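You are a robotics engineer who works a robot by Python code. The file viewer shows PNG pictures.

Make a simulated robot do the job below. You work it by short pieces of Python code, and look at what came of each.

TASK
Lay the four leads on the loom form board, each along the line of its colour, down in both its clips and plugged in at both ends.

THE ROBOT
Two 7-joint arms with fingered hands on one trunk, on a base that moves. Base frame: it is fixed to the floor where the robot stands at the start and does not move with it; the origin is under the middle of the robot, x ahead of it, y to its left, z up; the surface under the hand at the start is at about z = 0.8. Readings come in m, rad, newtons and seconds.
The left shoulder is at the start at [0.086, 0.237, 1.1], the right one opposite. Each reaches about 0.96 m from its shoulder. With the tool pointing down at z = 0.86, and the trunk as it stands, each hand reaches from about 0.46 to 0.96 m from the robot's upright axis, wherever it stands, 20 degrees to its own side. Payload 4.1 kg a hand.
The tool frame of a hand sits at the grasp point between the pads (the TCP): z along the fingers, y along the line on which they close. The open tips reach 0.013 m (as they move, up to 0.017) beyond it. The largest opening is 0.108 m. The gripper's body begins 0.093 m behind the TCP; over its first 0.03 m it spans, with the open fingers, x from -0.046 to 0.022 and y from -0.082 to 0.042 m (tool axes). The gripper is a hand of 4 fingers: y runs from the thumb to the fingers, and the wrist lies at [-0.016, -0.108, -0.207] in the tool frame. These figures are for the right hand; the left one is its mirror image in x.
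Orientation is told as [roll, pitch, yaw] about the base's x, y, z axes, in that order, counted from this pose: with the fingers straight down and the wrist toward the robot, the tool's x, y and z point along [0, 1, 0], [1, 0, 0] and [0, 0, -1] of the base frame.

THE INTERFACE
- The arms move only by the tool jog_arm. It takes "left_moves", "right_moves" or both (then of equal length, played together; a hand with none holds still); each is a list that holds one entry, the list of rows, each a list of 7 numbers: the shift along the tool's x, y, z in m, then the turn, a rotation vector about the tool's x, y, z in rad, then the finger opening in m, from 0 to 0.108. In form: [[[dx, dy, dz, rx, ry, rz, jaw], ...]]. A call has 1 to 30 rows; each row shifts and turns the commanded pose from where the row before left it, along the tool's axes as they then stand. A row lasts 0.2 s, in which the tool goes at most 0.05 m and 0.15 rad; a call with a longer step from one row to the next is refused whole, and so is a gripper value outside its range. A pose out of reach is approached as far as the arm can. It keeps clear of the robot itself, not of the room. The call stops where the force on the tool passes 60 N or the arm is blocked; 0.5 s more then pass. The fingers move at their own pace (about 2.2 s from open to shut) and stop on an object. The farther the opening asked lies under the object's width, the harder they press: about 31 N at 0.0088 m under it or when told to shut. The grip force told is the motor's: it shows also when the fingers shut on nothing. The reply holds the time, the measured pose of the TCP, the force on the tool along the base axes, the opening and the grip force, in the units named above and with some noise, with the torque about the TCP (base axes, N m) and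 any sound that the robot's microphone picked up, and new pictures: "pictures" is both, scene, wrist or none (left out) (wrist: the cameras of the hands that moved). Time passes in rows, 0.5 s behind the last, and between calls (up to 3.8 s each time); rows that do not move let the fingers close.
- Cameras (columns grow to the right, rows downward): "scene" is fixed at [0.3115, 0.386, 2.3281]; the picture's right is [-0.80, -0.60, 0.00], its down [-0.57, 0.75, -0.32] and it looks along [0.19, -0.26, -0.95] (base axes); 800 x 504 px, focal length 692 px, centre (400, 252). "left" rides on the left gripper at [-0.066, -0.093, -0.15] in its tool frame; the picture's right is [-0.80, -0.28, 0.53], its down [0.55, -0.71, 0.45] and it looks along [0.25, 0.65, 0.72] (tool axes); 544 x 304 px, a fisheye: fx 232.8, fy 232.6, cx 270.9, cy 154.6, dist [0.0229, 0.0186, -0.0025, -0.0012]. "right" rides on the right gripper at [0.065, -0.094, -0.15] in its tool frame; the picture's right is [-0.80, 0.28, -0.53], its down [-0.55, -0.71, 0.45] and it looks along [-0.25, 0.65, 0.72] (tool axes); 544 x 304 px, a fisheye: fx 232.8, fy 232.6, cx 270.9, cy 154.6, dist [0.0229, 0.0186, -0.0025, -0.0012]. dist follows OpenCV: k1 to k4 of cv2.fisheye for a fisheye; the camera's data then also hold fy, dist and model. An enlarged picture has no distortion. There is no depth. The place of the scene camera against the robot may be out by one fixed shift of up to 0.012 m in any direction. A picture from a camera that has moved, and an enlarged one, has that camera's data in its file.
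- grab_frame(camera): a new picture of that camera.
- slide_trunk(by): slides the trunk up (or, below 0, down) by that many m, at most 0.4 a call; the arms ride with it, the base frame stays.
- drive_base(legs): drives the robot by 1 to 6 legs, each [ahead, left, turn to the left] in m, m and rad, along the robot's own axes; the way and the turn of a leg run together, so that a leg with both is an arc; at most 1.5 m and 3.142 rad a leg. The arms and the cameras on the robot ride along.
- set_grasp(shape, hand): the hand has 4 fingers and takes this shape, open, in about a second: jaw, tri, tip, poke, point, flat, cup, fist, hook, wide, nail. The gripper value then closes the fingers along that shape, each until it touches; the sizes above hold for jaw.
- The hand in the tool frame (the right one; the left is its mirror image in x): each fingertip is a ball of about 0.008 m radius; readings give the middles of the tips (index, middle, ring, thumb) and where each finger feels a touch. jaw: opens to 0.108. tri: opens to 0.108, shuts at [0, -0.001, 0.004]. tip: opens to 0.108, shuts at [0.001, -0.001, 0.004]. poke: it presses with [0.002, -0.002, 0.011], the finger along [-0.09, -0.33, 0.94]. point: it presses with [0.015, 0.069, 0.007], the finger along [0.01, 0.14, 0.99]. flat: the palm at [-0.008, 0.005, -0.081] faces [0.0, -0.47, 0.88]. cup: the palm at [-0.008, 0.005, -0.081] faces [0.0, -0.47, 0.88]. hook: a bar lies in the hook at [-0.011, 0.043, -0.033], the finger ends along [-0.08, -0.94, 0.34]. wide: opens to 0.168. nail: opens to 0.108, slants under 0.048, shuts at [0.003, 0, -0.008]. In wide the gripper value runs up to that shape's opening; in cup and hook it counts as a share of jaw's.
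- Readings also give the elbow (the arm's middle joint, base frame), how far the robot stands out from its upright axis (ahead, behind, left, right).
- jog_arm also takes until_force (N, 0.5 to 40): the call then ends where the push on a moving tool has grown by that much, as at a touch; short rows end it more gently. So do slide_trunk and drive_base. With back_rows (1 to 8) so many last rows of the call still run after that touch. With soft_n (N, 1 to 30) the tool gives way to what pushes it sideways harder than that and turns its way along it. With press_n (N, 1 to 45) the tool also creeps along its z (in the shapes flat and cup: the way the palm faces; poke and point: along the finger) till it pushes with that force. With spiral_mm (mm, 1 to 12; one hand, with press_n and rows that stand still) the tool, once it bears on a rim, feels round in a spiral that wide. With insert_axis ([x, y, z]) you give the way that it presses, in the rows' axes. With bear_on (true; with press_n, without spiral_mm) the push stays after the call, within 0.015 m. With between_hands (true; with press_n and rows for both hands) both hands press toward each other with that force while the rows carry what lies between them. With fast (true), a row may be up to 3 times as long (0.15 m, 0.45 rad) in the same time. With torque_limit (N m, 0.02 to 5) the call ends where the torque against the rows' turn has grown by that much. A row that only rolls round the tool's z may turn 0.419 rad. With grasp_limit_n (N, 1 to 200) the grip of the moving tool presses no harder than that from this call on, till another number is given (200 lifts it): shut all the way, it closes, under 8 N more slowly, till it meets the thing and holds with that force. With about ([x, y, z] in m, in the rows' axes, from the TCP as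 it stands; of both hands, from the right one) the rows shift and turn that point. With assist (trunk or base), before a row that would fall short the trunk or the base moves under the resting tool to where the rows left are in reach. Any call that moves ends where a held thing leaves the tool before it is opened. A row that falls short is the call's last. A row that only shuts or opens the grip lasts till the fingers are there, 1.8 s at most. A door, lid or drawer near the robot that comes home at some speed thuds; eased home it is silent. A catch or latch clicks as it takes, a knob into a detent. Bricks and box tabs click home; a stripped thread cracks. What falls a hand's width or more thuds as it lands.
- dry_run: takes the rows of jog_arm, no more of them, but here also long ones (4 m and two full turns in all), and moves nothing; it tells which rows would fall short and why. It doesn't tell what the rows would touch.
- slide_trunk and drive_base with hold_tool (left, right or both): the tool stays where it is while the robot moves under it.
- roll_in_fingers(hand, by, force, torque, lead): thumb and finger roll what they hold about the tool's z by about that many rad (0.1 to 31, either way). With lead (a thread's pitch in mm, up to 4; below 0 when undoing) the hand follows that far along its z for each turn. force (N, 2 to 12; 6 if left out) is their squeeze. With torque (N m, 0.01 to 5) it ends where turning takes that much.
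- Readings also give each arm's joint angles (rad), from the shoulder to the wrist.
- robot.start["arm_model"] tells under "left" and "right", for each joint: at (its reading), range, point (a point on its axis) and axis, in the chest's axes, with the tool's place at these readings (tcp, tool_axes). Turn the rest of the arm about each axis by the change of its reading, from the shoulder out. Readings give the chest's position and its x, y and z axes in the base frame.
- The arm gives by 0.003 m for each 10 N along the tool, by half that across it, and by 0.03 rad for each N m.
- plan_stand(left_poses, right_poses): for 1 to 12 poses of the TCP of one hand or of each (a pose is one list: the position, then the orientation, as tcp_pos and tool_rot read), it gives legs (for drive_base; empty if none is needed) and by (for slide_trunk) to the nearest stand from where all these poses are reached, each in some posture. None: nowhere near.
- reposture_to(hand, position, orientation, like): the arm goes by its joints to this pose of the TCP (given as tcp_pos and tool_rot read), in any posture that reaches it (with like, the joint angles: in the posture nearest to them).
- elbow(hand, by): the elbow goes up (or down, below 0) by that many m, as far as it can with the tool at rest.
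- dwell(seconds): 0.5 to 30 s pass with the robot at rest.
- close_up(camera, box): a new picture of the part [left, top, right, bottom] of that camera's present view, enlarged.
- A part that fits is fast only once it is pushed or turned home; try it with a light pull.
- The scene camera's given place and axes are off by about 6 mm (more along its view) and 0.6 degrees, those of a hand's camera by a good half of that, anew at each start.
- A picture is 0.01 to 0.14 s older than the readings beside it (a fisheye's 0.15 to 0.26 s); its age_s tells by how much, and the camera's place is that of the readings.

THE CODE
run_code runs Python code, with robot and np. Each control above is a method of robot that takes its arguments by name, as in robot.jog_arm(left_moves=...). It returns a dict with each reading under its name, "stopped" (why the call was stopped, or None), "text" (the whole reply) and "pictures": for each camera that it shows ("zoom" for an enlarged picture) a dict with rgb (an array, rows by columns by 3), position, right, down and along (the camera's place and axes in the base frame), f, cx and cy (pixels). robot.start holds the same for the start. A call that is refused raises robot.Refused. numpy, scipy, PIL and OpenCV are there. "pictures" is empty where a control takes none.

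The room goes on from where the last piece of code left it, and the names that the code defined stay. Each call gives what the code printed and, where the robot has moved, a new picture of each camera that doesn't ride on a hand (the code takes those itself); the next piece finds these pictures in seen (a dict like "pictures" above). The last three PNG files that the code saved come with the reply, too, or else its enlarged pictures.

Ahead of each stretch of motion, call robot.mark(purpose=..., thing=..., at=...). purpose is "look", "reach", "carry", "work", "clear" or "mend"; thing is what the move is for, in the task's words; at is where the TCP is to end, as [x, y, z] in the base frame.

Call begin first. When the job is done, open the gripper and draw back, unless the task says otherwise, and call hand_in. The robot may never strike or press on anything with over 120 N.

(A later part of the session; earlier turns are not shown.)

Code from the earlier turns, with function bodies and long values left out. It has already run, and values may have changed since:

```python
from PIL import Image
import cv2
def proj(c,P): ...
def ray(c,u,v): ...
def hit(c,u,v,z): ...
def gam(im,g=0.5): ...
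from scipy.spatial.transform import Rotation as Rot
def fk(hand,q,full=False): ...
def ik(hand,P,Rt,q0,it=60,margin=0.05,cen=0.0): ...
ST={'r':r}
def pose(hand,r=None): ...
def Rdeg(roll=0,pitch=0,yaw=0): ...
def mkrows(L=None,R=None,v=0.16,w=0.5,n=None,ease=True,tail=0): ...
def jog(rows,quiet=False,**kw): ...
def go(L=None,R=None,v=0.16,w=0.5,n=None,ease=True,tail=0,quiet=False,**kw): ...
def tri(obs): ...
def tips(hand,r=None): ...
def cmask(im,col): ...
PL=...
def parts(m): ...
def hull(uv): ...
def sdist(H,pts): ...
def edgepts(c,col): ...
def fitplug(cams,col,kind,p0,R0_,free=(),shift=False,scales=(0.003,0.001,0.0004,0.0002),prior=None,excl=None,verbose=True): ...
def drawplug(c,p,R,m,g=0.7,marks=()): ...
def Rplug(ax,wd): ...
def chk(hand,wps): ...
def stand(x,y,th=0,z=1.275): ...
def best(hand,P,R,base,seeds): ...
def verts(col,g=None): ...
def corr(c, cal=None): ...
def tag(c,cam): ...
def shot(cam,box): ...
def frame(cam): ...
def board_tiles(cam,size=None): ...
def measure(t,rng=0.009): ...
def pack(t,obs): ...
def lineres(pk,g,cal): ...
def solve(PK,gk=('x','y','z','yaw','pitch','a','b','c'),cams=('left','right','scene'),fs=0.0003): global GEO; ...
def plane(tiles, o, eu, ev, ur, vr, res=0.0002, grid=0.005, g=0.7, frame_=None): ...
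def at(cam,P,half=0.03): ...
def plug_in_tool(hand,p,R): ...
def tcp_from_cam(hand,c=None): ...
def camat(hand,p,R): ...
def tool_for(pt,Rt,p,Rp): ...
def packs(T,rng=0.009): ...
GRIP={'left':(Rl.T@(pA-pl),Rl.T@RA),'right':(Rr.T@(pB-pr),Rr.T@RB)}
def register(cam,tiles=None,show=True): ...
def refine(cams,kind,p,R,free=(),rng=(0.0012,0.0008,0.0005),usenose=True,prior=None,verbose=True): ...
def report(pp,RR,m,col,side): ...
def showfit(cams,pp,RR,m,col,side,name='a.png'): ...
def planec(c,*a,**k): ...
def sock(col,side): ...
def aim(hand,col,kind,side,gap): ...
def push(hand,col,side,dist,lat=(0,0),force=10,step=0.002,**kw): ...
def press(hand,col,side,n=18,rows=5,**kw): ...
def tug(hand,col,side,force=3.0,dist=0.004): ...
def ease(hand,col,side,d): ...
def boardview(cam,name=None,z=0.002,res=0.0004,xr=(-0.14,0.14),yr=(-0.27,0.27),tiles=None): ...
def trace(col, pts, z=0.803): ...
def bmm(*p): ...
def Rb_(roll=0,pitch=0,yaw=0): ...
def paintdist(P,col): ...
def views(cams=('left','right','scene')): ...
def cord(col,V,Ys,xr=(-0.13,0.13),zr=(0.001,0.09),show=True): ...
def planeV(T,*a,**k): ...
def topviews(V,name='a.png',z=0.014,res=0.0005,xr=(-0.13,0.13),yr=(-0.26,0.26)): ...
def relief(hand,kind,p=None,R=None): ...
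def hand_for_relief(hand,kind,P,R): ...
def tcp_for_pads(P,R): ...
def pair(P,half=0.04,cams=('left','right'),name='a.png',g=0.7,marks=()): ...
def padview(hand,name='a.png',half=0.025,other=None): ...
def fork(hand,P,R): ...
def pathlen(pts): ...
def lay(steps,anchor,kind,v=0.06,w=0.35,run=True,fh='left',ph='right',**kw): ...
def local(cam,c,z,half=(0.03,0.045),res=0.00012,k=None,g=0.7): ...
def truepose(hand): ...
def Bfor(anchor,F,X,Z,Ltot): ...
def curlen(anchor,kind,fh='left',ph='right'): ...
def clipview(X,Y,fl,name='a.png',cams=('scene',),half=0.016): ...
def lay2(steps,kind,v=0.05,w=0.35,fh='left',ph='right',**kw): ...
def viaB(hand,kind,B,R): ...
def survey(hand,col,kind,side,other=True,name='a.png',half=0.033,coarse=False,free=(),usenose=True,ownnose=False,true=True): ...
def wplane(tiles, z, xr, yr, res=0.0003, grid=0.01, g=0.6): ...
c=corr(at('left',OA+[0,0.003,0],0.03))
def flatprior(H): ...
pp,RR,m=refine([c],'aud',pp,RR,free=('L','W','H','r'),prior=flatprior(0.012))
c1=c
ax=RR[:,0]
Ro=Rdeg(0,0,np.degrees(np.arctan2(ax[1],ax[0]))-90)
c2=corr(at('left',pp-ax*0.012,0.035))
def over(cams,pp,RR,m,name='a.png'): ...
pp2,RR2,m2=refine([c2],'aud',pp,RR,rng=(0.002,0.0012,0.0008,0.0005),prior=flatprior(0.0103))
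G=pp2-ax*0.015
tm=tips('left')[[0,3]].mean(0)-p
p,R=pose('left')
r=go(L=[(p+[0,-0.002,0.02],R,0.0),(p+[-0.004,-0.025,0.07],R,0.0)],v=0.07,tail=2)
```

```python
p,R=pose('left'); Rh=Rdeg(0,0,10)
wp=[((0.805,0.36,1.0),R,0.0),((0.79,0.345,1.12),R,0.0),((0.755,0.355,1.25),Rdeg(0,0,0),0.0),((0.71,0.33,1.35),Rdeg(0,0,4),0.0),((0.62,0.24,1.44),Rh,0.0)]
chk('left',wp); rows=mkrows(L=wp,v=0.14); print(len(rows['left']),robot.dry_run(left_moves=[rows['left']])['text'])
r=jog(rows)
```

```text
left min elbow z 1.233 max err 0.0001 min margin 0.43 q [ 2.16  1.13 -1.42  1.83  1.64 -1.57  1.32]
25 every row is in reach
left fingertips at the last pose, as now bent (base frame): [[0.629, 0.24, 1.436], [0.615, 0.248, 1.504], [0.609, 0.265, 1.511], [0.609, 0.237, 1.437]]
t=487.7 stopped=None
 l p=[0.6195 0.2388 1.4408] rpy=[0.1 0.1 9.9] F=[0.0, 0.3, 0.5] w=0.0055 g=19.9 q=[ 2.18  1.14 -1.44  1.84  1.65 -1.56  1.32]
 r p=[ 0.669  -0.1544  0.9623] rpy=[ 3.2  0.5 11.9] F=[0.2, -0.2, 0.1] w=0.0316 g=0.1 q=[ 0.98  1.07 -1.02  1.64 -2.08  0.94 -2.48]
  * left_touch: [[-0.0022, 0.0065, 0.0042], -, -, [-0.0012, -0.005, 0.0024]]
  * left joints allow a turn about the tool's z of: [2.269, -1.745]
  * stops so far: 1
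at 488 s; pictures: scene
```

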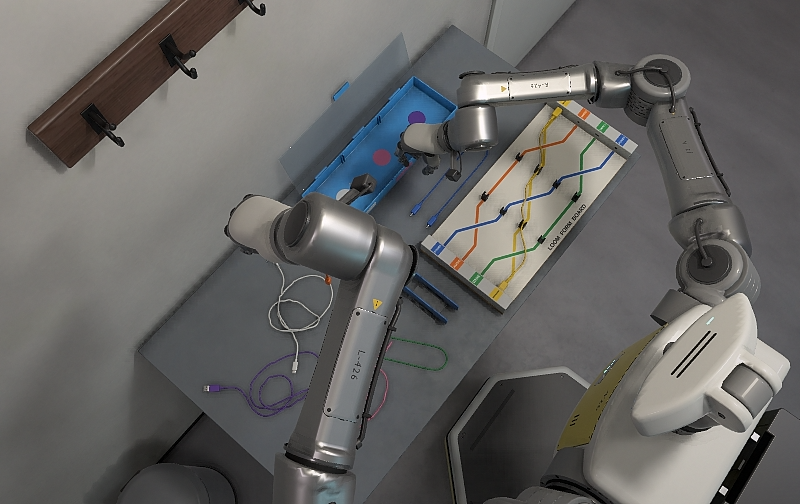

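```python
fl=frame('left'); fs=frame('scene')
Bg=np.array([0.63,0.19,0.99])
zl=at('left',Bg,0.1); zs=at('scene',Bg,0.06)
Image.fromarray(np.hstack([cv2.resize(gam(z['rgb'],0.6),None,fx=700/z['rgb'].shape[0],fy=700/z['rgb'].shape[0],interpolation=cv2.INTER_CUBIC)[:700] for z in (zl,zs)])).save('a.png')
print(zl['rgb'].shape,zs['rgb'].shape)
r=ST['r']; C=np.array(r['chest position']); A=np.array(r['chest axes']).T
def jpath(hand,P,R,seed):
    r=ST['r']; C=np.array(r['chest position']); A=np.array(r['chest axes']).T
    q1,e=ik(hand,A.T@(np.array(P)-C),A.T@R,np.array(seed,float),it=90,cen=0.3); q0=np.array(r[hand+'_joint angles']); print('target q',q1.round(2),e)
    for t in np.linspace(0,1,9):
        o=fk(hand,q0+(q1-q0)*t,True); print(round(t,2),'tcp',(o[0]@A.T+C).round(3),'z',(A@o[1][:,2]).round(2),'elbow',(o[2][3]@A.T+C).round(2))
    return q1
qg=jpath('right',(0.66,0.07,1.04),Rdeg(68,0,20),[0.7,0.3,-0.8,1.6,1.1,-0.6,0.9])
```

```text
(544, 544, 3) (504, 800, 3)
target q [ 0.7   0.61 -0.6   1.71  1.55 -0.74  0.72] 1.1173110676805814e-05
0.0 tcp [ 0.666 -0.155  0.963] z [-0.02  0.05 -1.  ] elbow [ 0.34 -0.45  1.22]
0.12 tcp [ 0.635 -0.018  1.042] z [-0.17  0.73 -0.66] elbow [ 0.35 -0.43  1.2 ]
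0.25 tcp [0.645 0.041 1.163] z [-0.07  1.    0.04] elbow [ 0.35 -0.42  1.18]
0.38 tcp [0.697 0.025 1.254] z [0.32 0.76 0.56] elbow [ 0.35 -0.41  1.16]
0.5 tcp [ 0.766 -0.026  1.267] z [0.79 0.34 0.51] elbow [ 0.35 -0.4   1.14]
0.62 tcp [ 0.81  -0.059  1.204] z [ 0.99  0.12 -0.03] elbow [ 0.35 -0.38  1.11]
0.75 tcp [ 0.803 -0.045  1.114] z [ 0.75  0.28 -0.59] elbow [ 0.35 -0.37  1.1 ]
0.88 tcp [0.746 0.008 1.049] z [ 0.21  0.64 -0.74] elbow [ 0.35 -0.36  1.08]
1.0 tcp [0.66 0.07 1.04] z [-0.32  0.87 -0.37] elbow [ 0.34 -0.34  1.06]
at 492 s; pictures: a.png
```

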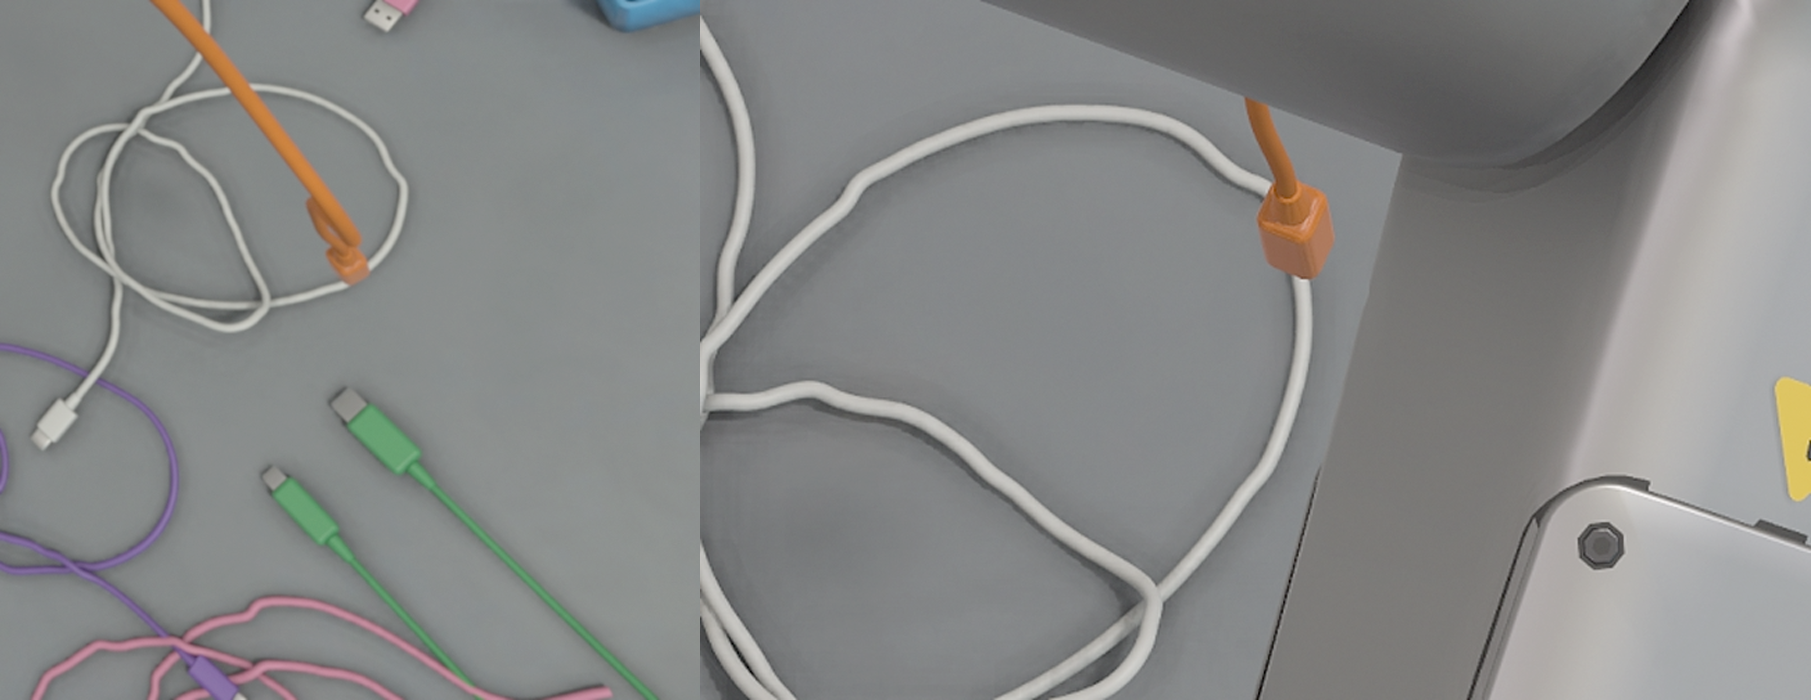

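```python
qF=np.array([1.0,0.74,-1.21,1.52,-2.68,1.32,-2.06])
for col in('orange','green','blue'):
    S,RS=sock(col,'right')
    for b in[(-0.161,-0.303),(-0.24,-0.303),(-0.2,-0.24),(-0.2,-0.37)]:
        print(col,b,[best('right',S+[0,0.03,0.005],Rb_(-ln,0,0),stand(*b),[qF])[0] for ln in(12,22)])
qR=np.array(ST['r']['right_joint angles'])
for rl,yw in((70,0),(75,0),(75,8),(80,5),(72,-8)):
    R=Rdeg(rl,0,yw); P=np.array([0.62,0.19,0.99]); wp=[(P-R[:,2]*0.1+[0,0,0.0],R,0.04),(P,R,0.04)]; print(rl,yw,end=' '); chk('right',wp)
```

```text
orange (-0.161, -0.303) ['e0.000 m0.36 el1.23 [ 1.2  0.9 -1.6  1.7 -2.5  1.1 -1.7]', 'e0.000 m0.40 el1.25 [ 1.3  0.7 -1.8  1.6 -2.5  1.2 -1.7]']
orange (-0.24, -0.303) ['e0.000 m0.50 el1.24 [ 1.3  0.8 -1.7  1.4 -2.4  1.  -1.9]', 'e0.000 m0.51 el1.25 [ 1.4  0.7 -1.8  1.3 -2.4  1.1 -1.9]']
orange (-0.2, -0.24) ['e0.000 m0.41 el1.23 [ 1.2  0.9 -1.6  1.5 -2.5  1.  -1.9]', 'e0.000 m0.40 el1.25 [ 1.3  0.8 -1.7  1.5 -2.5  1.1 -1.8]']
orange (-0.2, -0.37) ['e0.000 m0.46 el1.24 [ 1.3  0.7 -1.7  1.5 -2.4  1.1 -1.7]', 'e0.000 m0.51 el1.25 [ 1.4  0.6 -1.8  1.4 -2.3  1.2 -1.7]']
green (-0.161, -0.303) ['e0.000 m0.28 el1.22 [ 1.2  0.9 -1.6  1.9 -2.6  1.2 -1.6]', 'e0.000 m0.34 el1.25 [ 1.3  0.8 -1.8  1.8 -2.5  1.4 -1.6]']
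green (-0.24, -0.303) ['e0.000 m0.39 el1.23 [ 1.2  0.8 -1.6  1.6 -2.5  1.1 -1.8]', 'e0.000 m0.43 el1.25 [ 1.4  0.7 -1.8  1.5 -2.4  1.2 -1.7]']
green (-0.2, -0.24) ['e0.000 m0.31 el1.23 [ 1.1  1.  -1.5  1.7 -2.5  1.1 -1.8]', 'e0.000 m0.32 el1.25 [ 1.3  0.9 -1.7  1.7 -2.5  1.2 -1.7]']
green (-0.2, -0.37) ['e0.000 m0.39 el1.24 [ 1.3  0.7 -1.7  1.7 -2.5  1.2 -1.6]', 'e0.000 m0.47 el1.25 [ 1.4  0.6 -1.8  1.6 -2.4  1.3 -1.6]']
blue (-0.161, -0.303) ['e0.000 m0.22 el1.22 [ 1.1  0.9 -1.6  2.  -2.6  1.4 -1.5]', 'e0.000 m0.30 el1.25 [ 1.3  0.8 -1.8  2.  -2.6  1.5 -1.4]']
blue (-0.24, -0.303) ['e0.000 m0.31 el1.23 [ 1.2  0.9 -1.6  1.8 -2.5  1.2 -1.7]', 'e0.000 m0.37 el1.25 [ 1.3  0.8 -1.8  1.7 -2.5  1.3 -1.6]']
blue (-0.2, -0.24) ['e0.000 m0.23 el1.22 [ 1.   1.1 -1.5  1.9 -2.6  1.2 -1.7]', 'e0.000 m0.25 el1.24 [ 1.2  0.9 -1.7  1.9 -2.6  1.3 -1.7]']
blue (-0.2, -0.37) ['e0.000 m0.33 el1.23 [ 1.3  0.7 -1.7  1.9 -2.5  1.3 -1.5]', 'e0.000 m0.44 el1.26 [ 1.4  0.6 -1.9  1.8 -2.4  1.4 -1.4]']
70 0 right min elbow z 1.010 max err 0.0001 min margin 0.51 q [ 0.64  0.44 -0.74  1.58 -2.29  0.44 -1.88]
75 0 right min elbow z 0.997 max err 0.0001 min margin 0.51 q [ 0.59  0.42 -0.73  1.53 -2.14  0.33 -2.03]
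75 8 right min elbow z 1.010 max err 0.0001 min margin 0.22 q [ 0.64  0.44 -0.84  1.41 -1.49  0.29 -2.65]
80 5 right min elbow z 0.986 max err 0.0001 min margin 0.14 q [ 0.57  0.39 -0.8   1.41 -1.4   0.24 -2.76]
72 -8 right min elbow z 0.982 max err 0.0001 min margin 0.21 q [ 0.54  0.37 -0.65  1.69 -2.65  0.53 -1.61]
at 492 s; pictures: none, as the robot has not moved
```

```python
s1=700/544; s2=700/504
Bc=tri([(corr(zl),348/s1,264/s1),(corr(zs),(1297-700)/s2,238/s2)]); print(Bc)
Bc=Bc[0] if isinstance(Bc,tuple) else Bc
Rg=Rdeg(70,0,0); P0=Bc-Rg[:,2]*0.085
p,R=pose('right')
wp=[(p*0.5+P0*0.5+[0,0,0.025],Rdeg(38,0,5),0.04),(P0,Rg,0.045)]; chk('right',wp)
rows=mkrows(R=wp,v=0.16,w=0.6,tail=1); print(robot.dry_run(right_moves=[rows['right']])['text'])
robot.mark(purpose='reach',thing='orange lead, hanging second plug',at=list(map(float,Bc)))
r=jog(rows); print(r['right_elbow'])
pair(Bc,0.04,cams=('right','scene'),name='a.png')
```

```text
(array([0.63917047, 0.16833776, 0.9831227 ]), [5.5525421143470454e-05, 5.5525421143401925e-05])
right min elbow z 1.056 max err 0.0001 min margin 0.51 q [ 0.65  0.69 -0.79  1.6  -1.84  0.32 -2.16]
every row is in reach
right fingertips at the last pose, as now bent (base frame): [[0.664, 0.092, 1.011], [0.637, 0.037, 1.021], [0.633, 0.023, 1.007], [0.618, 0.091, 1.01]]
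t=496.1 stopped=None
 l p=[0.6192 0.2392 1.4408] rpy=[0.1 0.1 9.9] F=[-0.8, -0.6, 0.9] w=0.0054 g=20.0 q=[ 2.18  1.14 -1.44  1.84  1.65 -1.56  1.32]
 r p=[0.6417 0.0897 1.0118] rpy=[69.9 -0.3 -0.3] F=[0.3, 0.0, 0.2] w=0.0442 g=0.1 q=[ 0.65  0.7  -0.79  1.61 -1.88  0.32 -2.12]
  * left_touch: [[-0.0016, 0.0054, 0.0037], -, -, [-0.001, -0.0039, 0.0027]]
  * right joints allow a turn about the tool's z of: [5.934, 0.0]
  * stops so far: 1
[0.3181, -0.3691, 1.0582]
at 496 s; pictures: scene, a.png
```

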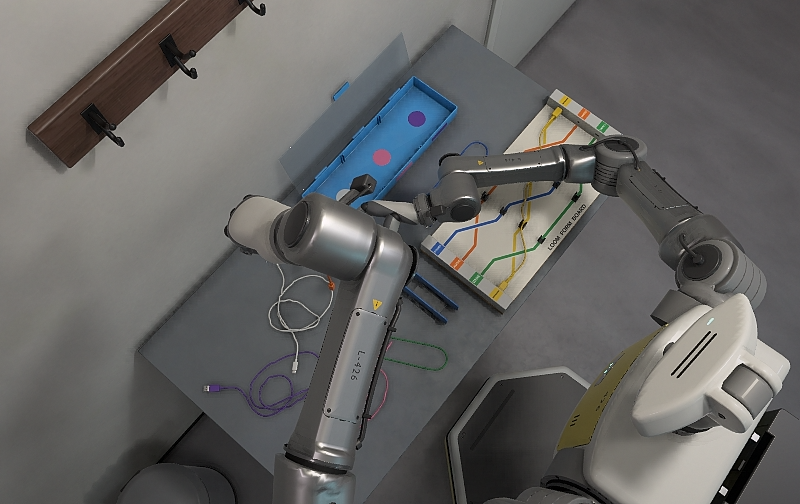

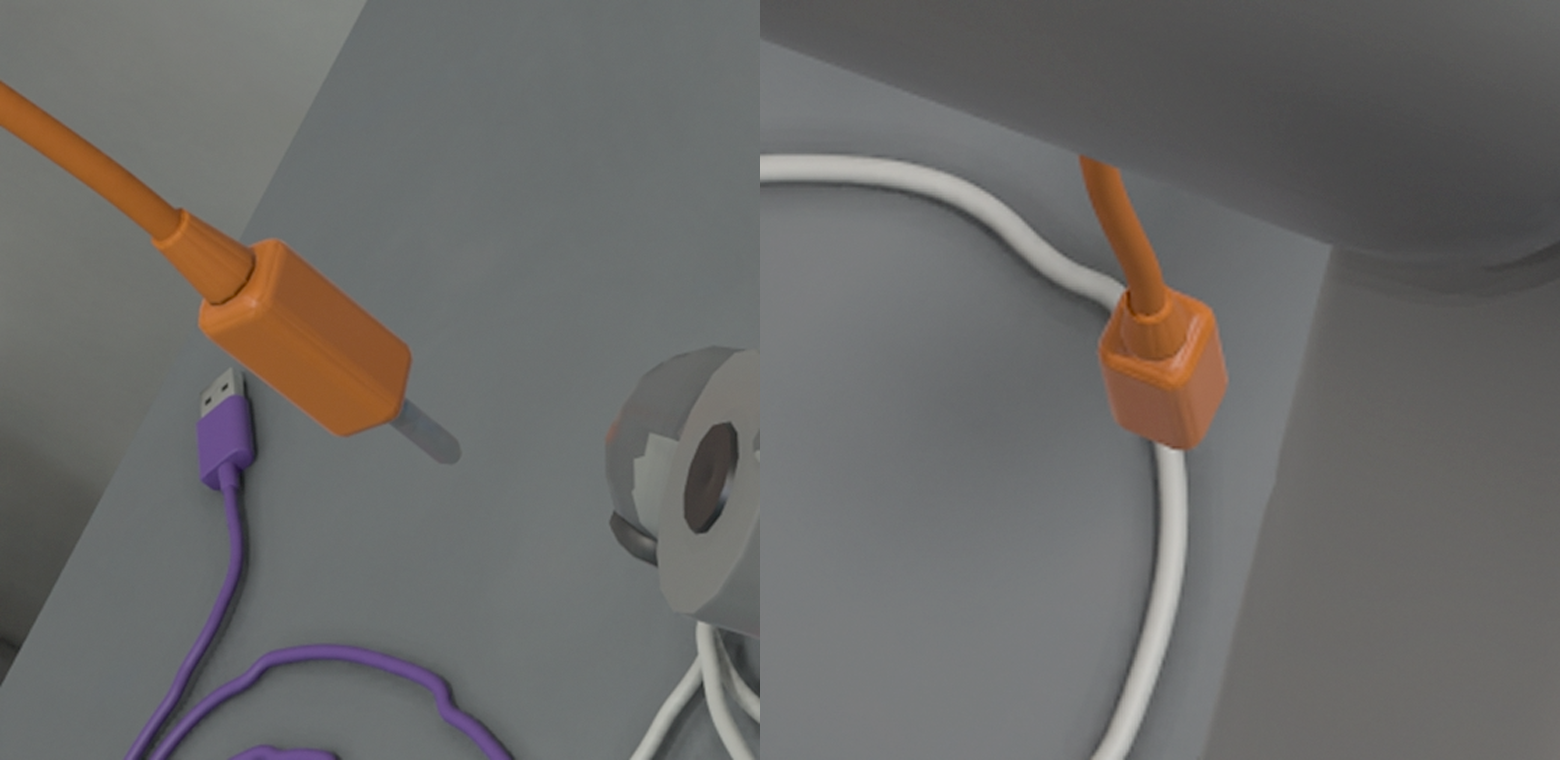

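```python
def blob(c,col,rad=0.003,P=None):
    m=cmask(c['rgb'],col); k=int(rad*c['f']/np.linalg.norm(P-c['position']))
    o=cv2.morphologyEx(m,cv2.MORPH_OPEN,cv2.getStructuringElement(cv2.MORPH_ELLIPSE,(2*k+1,2*k+1)))
    n,lab,st,ce=cv2.connectedComponentsWithStats(o); i=np.argmax(st[1:,4])+1; return ce[i]
def hangfit(col,kind,P,cams=('right','left','scene'),tw=range(0,180,30),half=0.035,ax=(0,0,-1),rad=0.003):
    C=[corr(at(c,P,half)) for c in cams]
    Pc,e=tri([(c,*blob(c,col,rad,P)) for c in C]); print('centre',Pc.round(4),np.round(e,4))
    # take the other cameras' offsets out against the first
    for c in C[1:]:
        d=ray(c,*blob(c,col,rad,P)); d0=ray(C[0],*blob(C[0],col,rad,P)); Q=C[0]['position']+d0*((Pc-C[0]['position'])@d0)
        c['position']=c['position']+(Q-(c['position']+d*((Q-c['position'])@d)))
    best_=None
    for t in tw:
        R0=Rplug(ax,[np.cos(np.radians(t)),np.sin(np.radians(t)),0]); p0=Q+R0[:,0]*PL[kind]['L']/2
        pp,RR,m,_=fitplug(C,col,kind,p0,R0,scales=(0.002,0.0008,0.0003),verbose=False)
        sc=0
        for c in C:
            mk=np.zeros(c['rgb'].shape[:2],np.uint8); B,Rl,N=parts(m)
            cv2.fillConvexPoly(mk,hull(proj(c,pp+B@RR.T)).round().astype(np.int32),1); cm=cmask(c['rgb'],col)>0
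            e=edgepts(c,col); k=((pp-c['position'])@c['along'])/c['f']; d=np.abs(sdist(hull(proj(c,pp+B@RR.T)),e))*k
            sc+=(d<0.00025).sum()*k*1e3*(cm[mk>0].mean())
        if best_ is None or sc>best_[0]: best_=(sc,pp,RR)
    _,pp,RR=best_; print('front',pp.round(4),'axis',RR[:,0].round(3),'width',RR[:,1].round(3),'twist',np.degrees(np.arctan2(RR[1,1],RR[0,1])).round(1))
    over(C,pp,RR,PL[kind]); return pp,RR,C
pp,RR,C=hangfit('orange','aud',Bc,cams=('right','scene'),tw=(0,30,60))
for i in range(3):
    c=corr(at('right',Bc,0.035)); print(hit(c,*blob(c,'orange',0.003,Bc),pp[2]+0.013).round(4), c['age_s'])
```

```text
centre [0.6352 0.1701 0.9983] [0.001 0.001]
front [0.6344 0.1707 0.982 ] axis [ 0.005  0.033 -0.999] width [0.925 0.379 0.017] twist 22.2
[0.6364 0.175  0.995 ] 0.182
[0.6365 0.175  0.995 ] 0.182
[0.6364 0.175  0.995 ] 0.182
at 496 s; pictures: a.png
```

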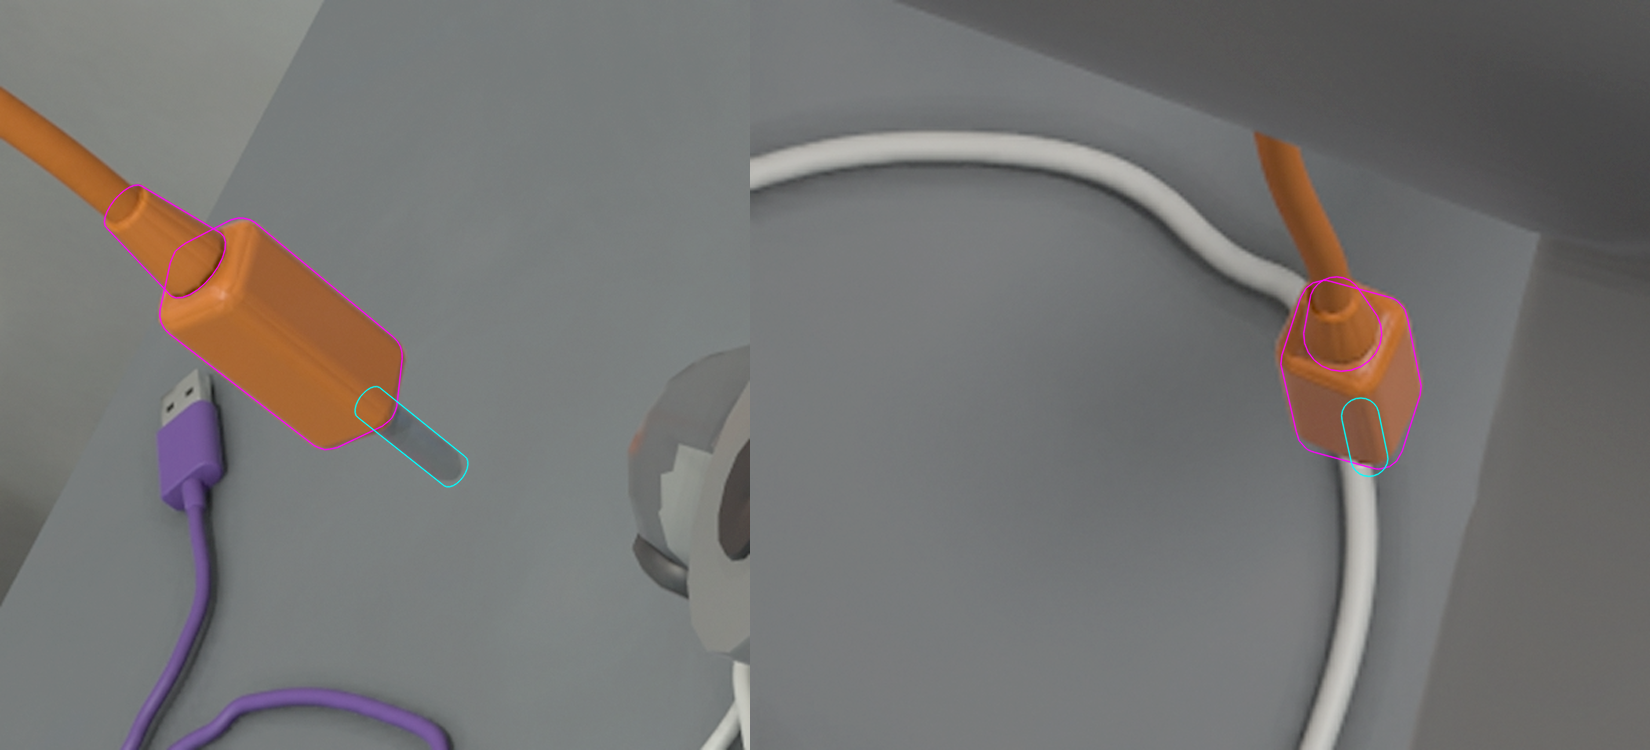

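```python
def turn_left_about(B,deg):
    p,R=pose('left'); Z=Rot.from_euler('z',np.radians(deg)).as_matrix(); c=np.r_[B[:2],p[2]]
    return [(c+Rot.from_euler('z',np.radians(deg*f)).as_matrix()@(p-c),Rot.from_euler('z',np.radians(deg*f)).as_matrix()@R,0.0) for f in(0.5,1)]
Rg=Rdeg(71,0,3); Gp=pp-RR[:,0]*0.015
PADC=np.array([0.0005,-0.0005,0.0036])
r=go(L=turn_left_about(Gp,-19),R=[(Gp-Rg@PADC-Rg[:,2]*0.04,Rg,0.04)],v=0.05,w=0.25,tail=2)
pp,RR,C=hangfit('orange','aud',Gp,cams=('right','scene'),tw=(0,30,60))
```

```text
t=499.3 stopped=None
 l p=[0.6424 0.2428 1.4398] rpy=[ 0.1 -0.2 -9. ] F=[-0.6, -0.1, 0.5] w=0.0054 g=19.9 q=[ 2.09  1.16 -1.36  1.77  1.68 -1.42  0.95]
 r p=[0.6371 0.1279 1.012 ] rpy=[70.9  0.3  3.3] F=[0.4, 0.7, 0.3] w=0.0408 g=0.1 q=[ 0.7   0.64 -0.85  1.55 -1.77  0.3  -2.23]
  * left_touch: [[-0.0012, 0.006, 0.0042], -, -, [-0.0007, -0.0045, 0.0033]]
  * left joints allow a turn about the tool's z of: [1.92, -2.094]
  * right joints allow a turn about the tool's z of: [0.0, 0.0]
  * stops so far: 1
Traceback (most recent call last):
  File "code135", line 8, in <module>
    pp,RR,C=hangfit('orange','aud',Gp,cams=('right','scene'),tw=(0,30,60))
            ~~~~~~~^^^^^^^^^^^^^^^^^^^^^^^^^^^^^^^^^^^^^^^^^^^^^^^^^^^^^^^
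  File "code134", line 8, in hangfit
    Pc,e=tri([(c,*blob(c,col,rad,P)) for c in C]); print('centre',Pc.round(4),np.round(e,4))
                  ~~~~^^^^^^^^^^^^^
  File "code134", line 5, in blob
    n,lab,st,ce=cv2.connectedComponentsWithStats(o); i=np.argmax(st[1:,4])+1; return ce[i]
                                                       ~~~~~~~~~^^^^^^^^^^
ValueError: attempt to get argmax of an empty sequence
at 499 s; pictures: scene, 1390_zoom.png, 1391_zoom.png
```

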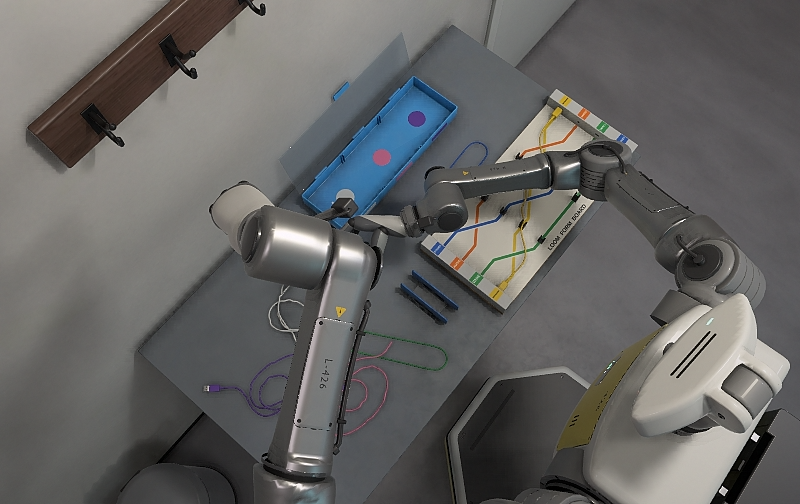

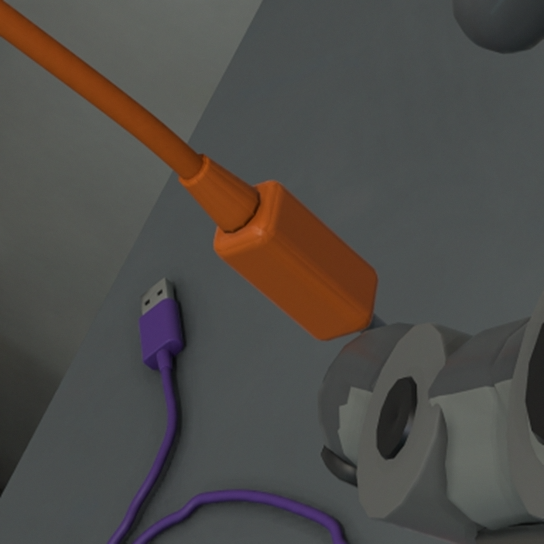

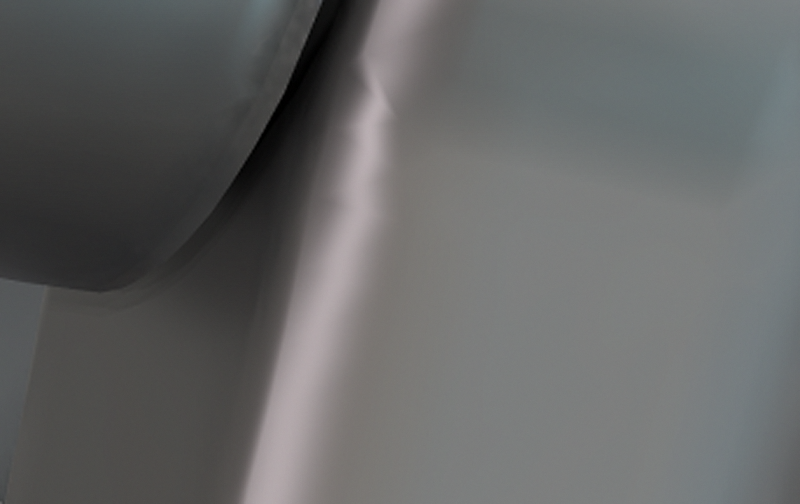

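```python
pp,RR,C=hangfit('orange','aud',Gp,cams=('right','left'),tw=(0,30,60))
for i in range(3):
    rr=robot.dwell(seconds=0.5)
    c=corr(at('right',Gp,0.035)); print(rr['clock'],hit(c,*blob(c,'orange',0.003,Gp),pp[2]+0.016).round(4))
```

```text
centre [0.6465 0.1571 1.0055] [0.0165 0.0165]
front [0.6306 0.1615 0.987 ] axis [-0.049 -0.079 -0.996] width [ 0.992 -0.123 -0.039] twist -7.1
499.8 [0.6305 0.1611 1.003 ]
500.4 [0.6305 0.1611 1.003 ]
500.9 [0.6305 0.1611 1.003 ]
at 501 s; pictures: scene, a.png
```

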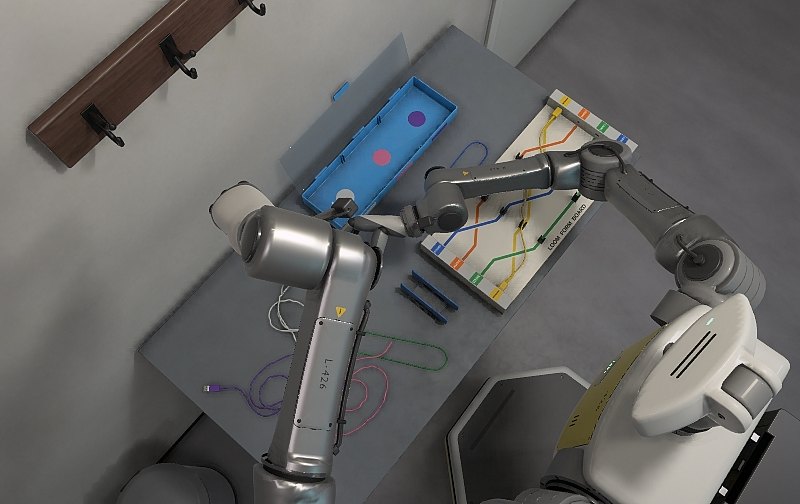

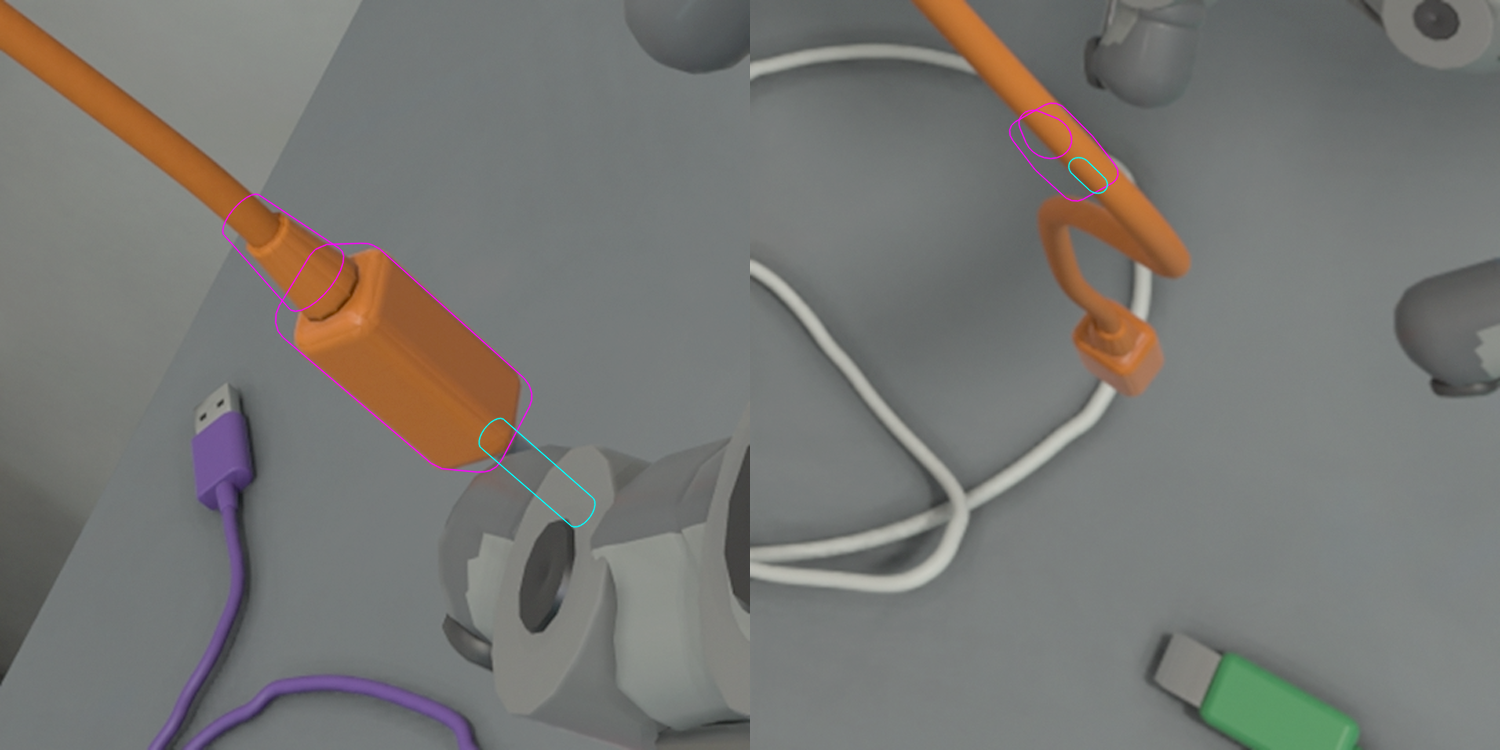

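```python
def hangfit2(col,kind,C,uvs,tw=(0,),ax=(0,0,-1),free=()):
    # uvs: plug body centres in the 750 px overlays
    ob=[(c,u*c['rgb'].shape[0]/750,v*c['rgb'].shape[0]/750) for c,(u,v) in zip(C,uvs)]
    Pc,e=tri(ob); print('centre',Pc.round(4),np.round(e,4)); d0=ray(*ob[0]); Q=C[0]['position']+d0*((Pc-C[0]['position'])@d0)
    for c,u,v in ob[1:]:
        d=ray(c,u,v); c['position']=c['position']+(Q-(c['position']+d*((Q-c['position'])@d)))
    for t in tw:
        R0=Rplug(ax,[np.cos(np.radians(t)),np.sin(np.radians(t)),0]); p0=Q+R0[:,0]*PL[kind]['L']/2
        pp,RR,m=refine(C,kind,p0,R0,rng=(0.002,0.0015,0.001,0.0006,0.0004),usenose=False,free=free)
        print('front',pp.round(4),'axis',RR[:,0].round(3),'width',RR[:,1].round(3),'twist',np.degrees(np.arctan2(RR[1,1],RR[0,1])).round(1))
    over(C,pp,RR,m); return pp,RR,m
C=[corr(at(c,Gp,0.035)) for c in('right','left')]
pp,RR,m=hangfit2('orange','aud',C,[(408,358),(369,353)],tw=(3,))
```

```text
centre [0.6346 0.1682 0.9952] [0.0001 0.0001]
[[(95, 0.02), (29, 0.2), 0], [(38, 0.07), 0, 0]] 
front [0.6344 0.1688 0.982 ] axis [ 0.007  0.034 -0.999] width [0.997 0.078 0.009] twist 4.4
at 501 s; pictures: a.png
```

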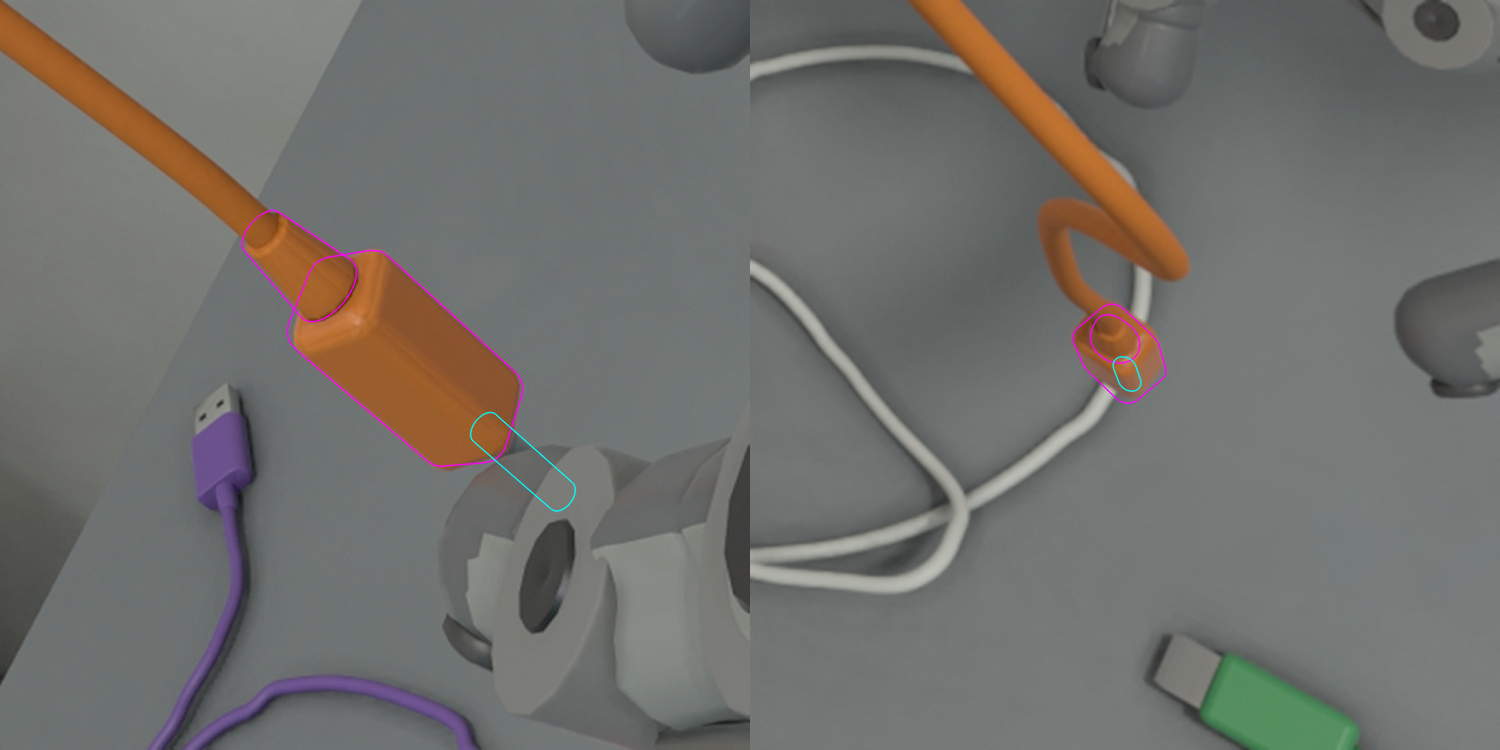

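```python
Gp=pp-RR[:,0]*0.015; Rg=Rdeg(71,0,4)
r=go(R=[(Gp-Rg@PADC,Rg,0.026)],v=0.05,tail=1)
T=tips('right')[[0,3]]; print(T.mean(0),Gp)
ims=[]
for cam in('left','right'):
    z=corr(at(cam,Gp,0.03)); s=750/z['rgb'].shape[0]; im=cv2.resize(gam(z['rgb'],0.6),None,fx=s,fy=s,interpolation=cv2.INTER_CUBIC)
    for P in list(T)+[T.mean(0),Gp]:
        u=proj(z,P)*s; cv2.drawMarker(im,(int(u[0]),int(u[1])),(255,0,0) if P is not Gp else (0,0,255),cv2.MARKER_CROSS,11,1)
    ims.append(im[:750])
Image.fromarray(np.hstack(ims)).save('a.png')
```

```text
t=502.6 stopped=None
 l p=[0.6424 0.2431 1.4398] rpy=[ 0.1 -0.2 -9. ] F=[0.0, 0.2, -0.7] w=0.0054 g=20.2 q=[ 2.09  1.16 -1.36  1.77  1.69 -1.42  0.95]
 r p=[0.6346 0.1647 0.9968] rpy=[71.3  0.1  3.9] F=[0.1, -0.4, 0.2] w=0.0224 g=0.0 q=[ 0.7   0.55 -0.85  1.5  -1.85  0.3  -2.21]
  * left_touch: [[-0.0018, 0.0057, 0.0042], -, -, [-0.0008, -0.0037, 0.0031]]
  * right joints allow a turn about the tool's z of: [3.316, 0.0]
  * stops so far: 1
[0.63380834 0.16820265 0.99496431] [0.63425975 0.16824369 0.99700713]
at 503 s; pictures: scene, a.png
```

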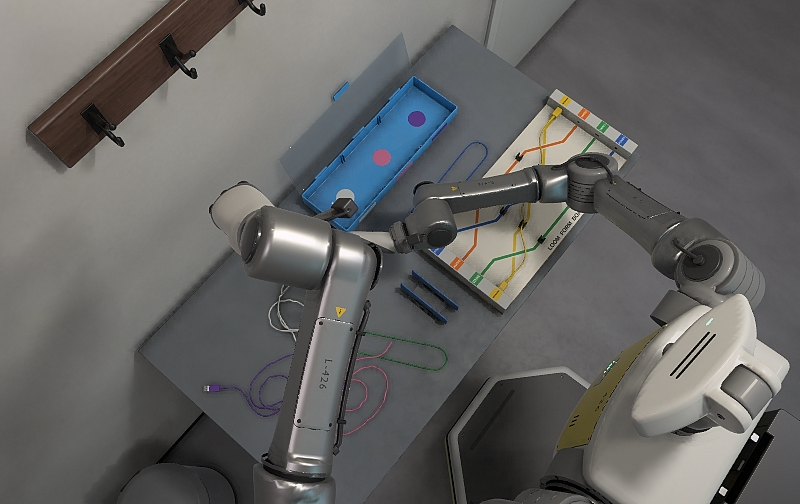

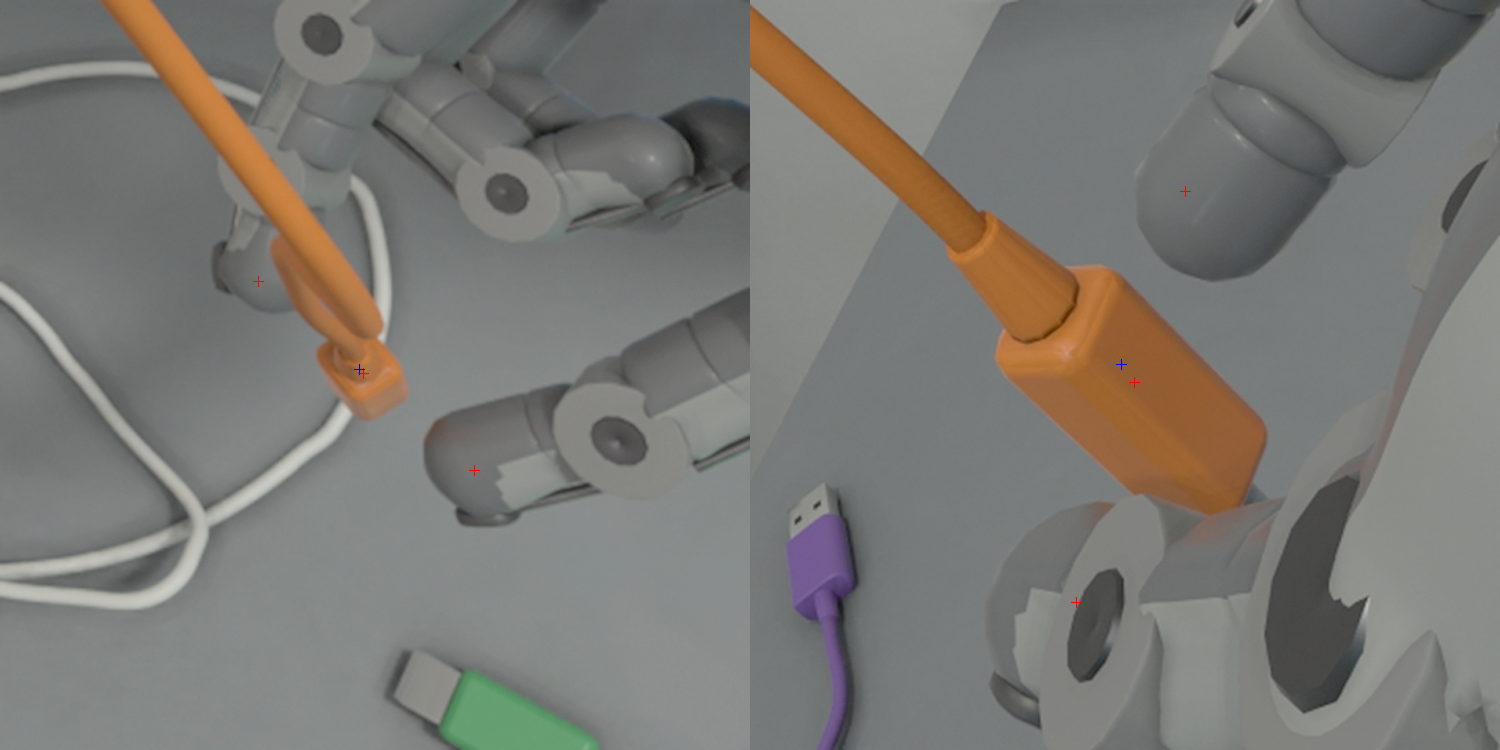

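```python
r=jog({'right':[[0.001,0,0.0012,0,0,0,0.018]]+[[0,0,0,0,0,0,0.0]]*4},grasp_limit_n=22)
p,R=pose('right'); pp0=p+R@PADC+RR[:,0]*0.015
C=[corr(at(c,pp0-RR[:,0]*0.012,0.03)) for c in('right','left')]
pb,Rb2,m=refine(C[:1],'aud',pp0,Rplug(RR[:,0],R[:,1]),rng=(0.002,0.0012,0.0008,0.0005),usenose=False,prior=lambda a,b:np.r_[(R[:,1]@(a-0.015*b[:,0]-p)+0.0005)/0.0003])
over(C,pb,Rb2,m); GRIP['right']=(R.T@(pb-p),R.T@Rb2); print(GRIP['right'])
```

```text
t=505.1 stopped=None
 l p=[0.6423 0.2432 1.4398] rpy=[ 0.1 -0.2 -9. ] F=[-0.3, 0.3, -1.2] w=0.0054 g=19.7 q=[ 2.09  1.16 -1.36  1.77  1.69 -1.42  0.95]
 r p=[0.6338 0.1659 0.9968] rpy=[71.3  0.1  3.9] F=[0.3, -0.1, 0.3] w=0.0113 g=21.9 q=[ 0.7   0.55 -0.85  1.51 -1.86  0.3  -2.19]
  * left_touch: [[-0.0009, 0.0055, 0.0043], -, -, [-0.0014, -0.0039, 0.0031]]
  * right_touch: [[0.0009, 0.0055, 0.0022], -, -, [0.0006, -0.006, 0.0017]]
  * right joints allow a turn about the tool's z of: [3.316, 0.0]
  * stops so far: 1
[[(12, 0.19), (2, 0.37), 0]] 
(array([-0.01171733,  0.00205448,  0.01532083]), array([[-0.78223253, -0.11556564, -0.61217388],
       [ 0.17073604,  0.90525286, -0.38905843],
       [ 0.59913394, -0.4088543 , -0.68838701]]))
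at 505 s; pictures: scene, a.png
```

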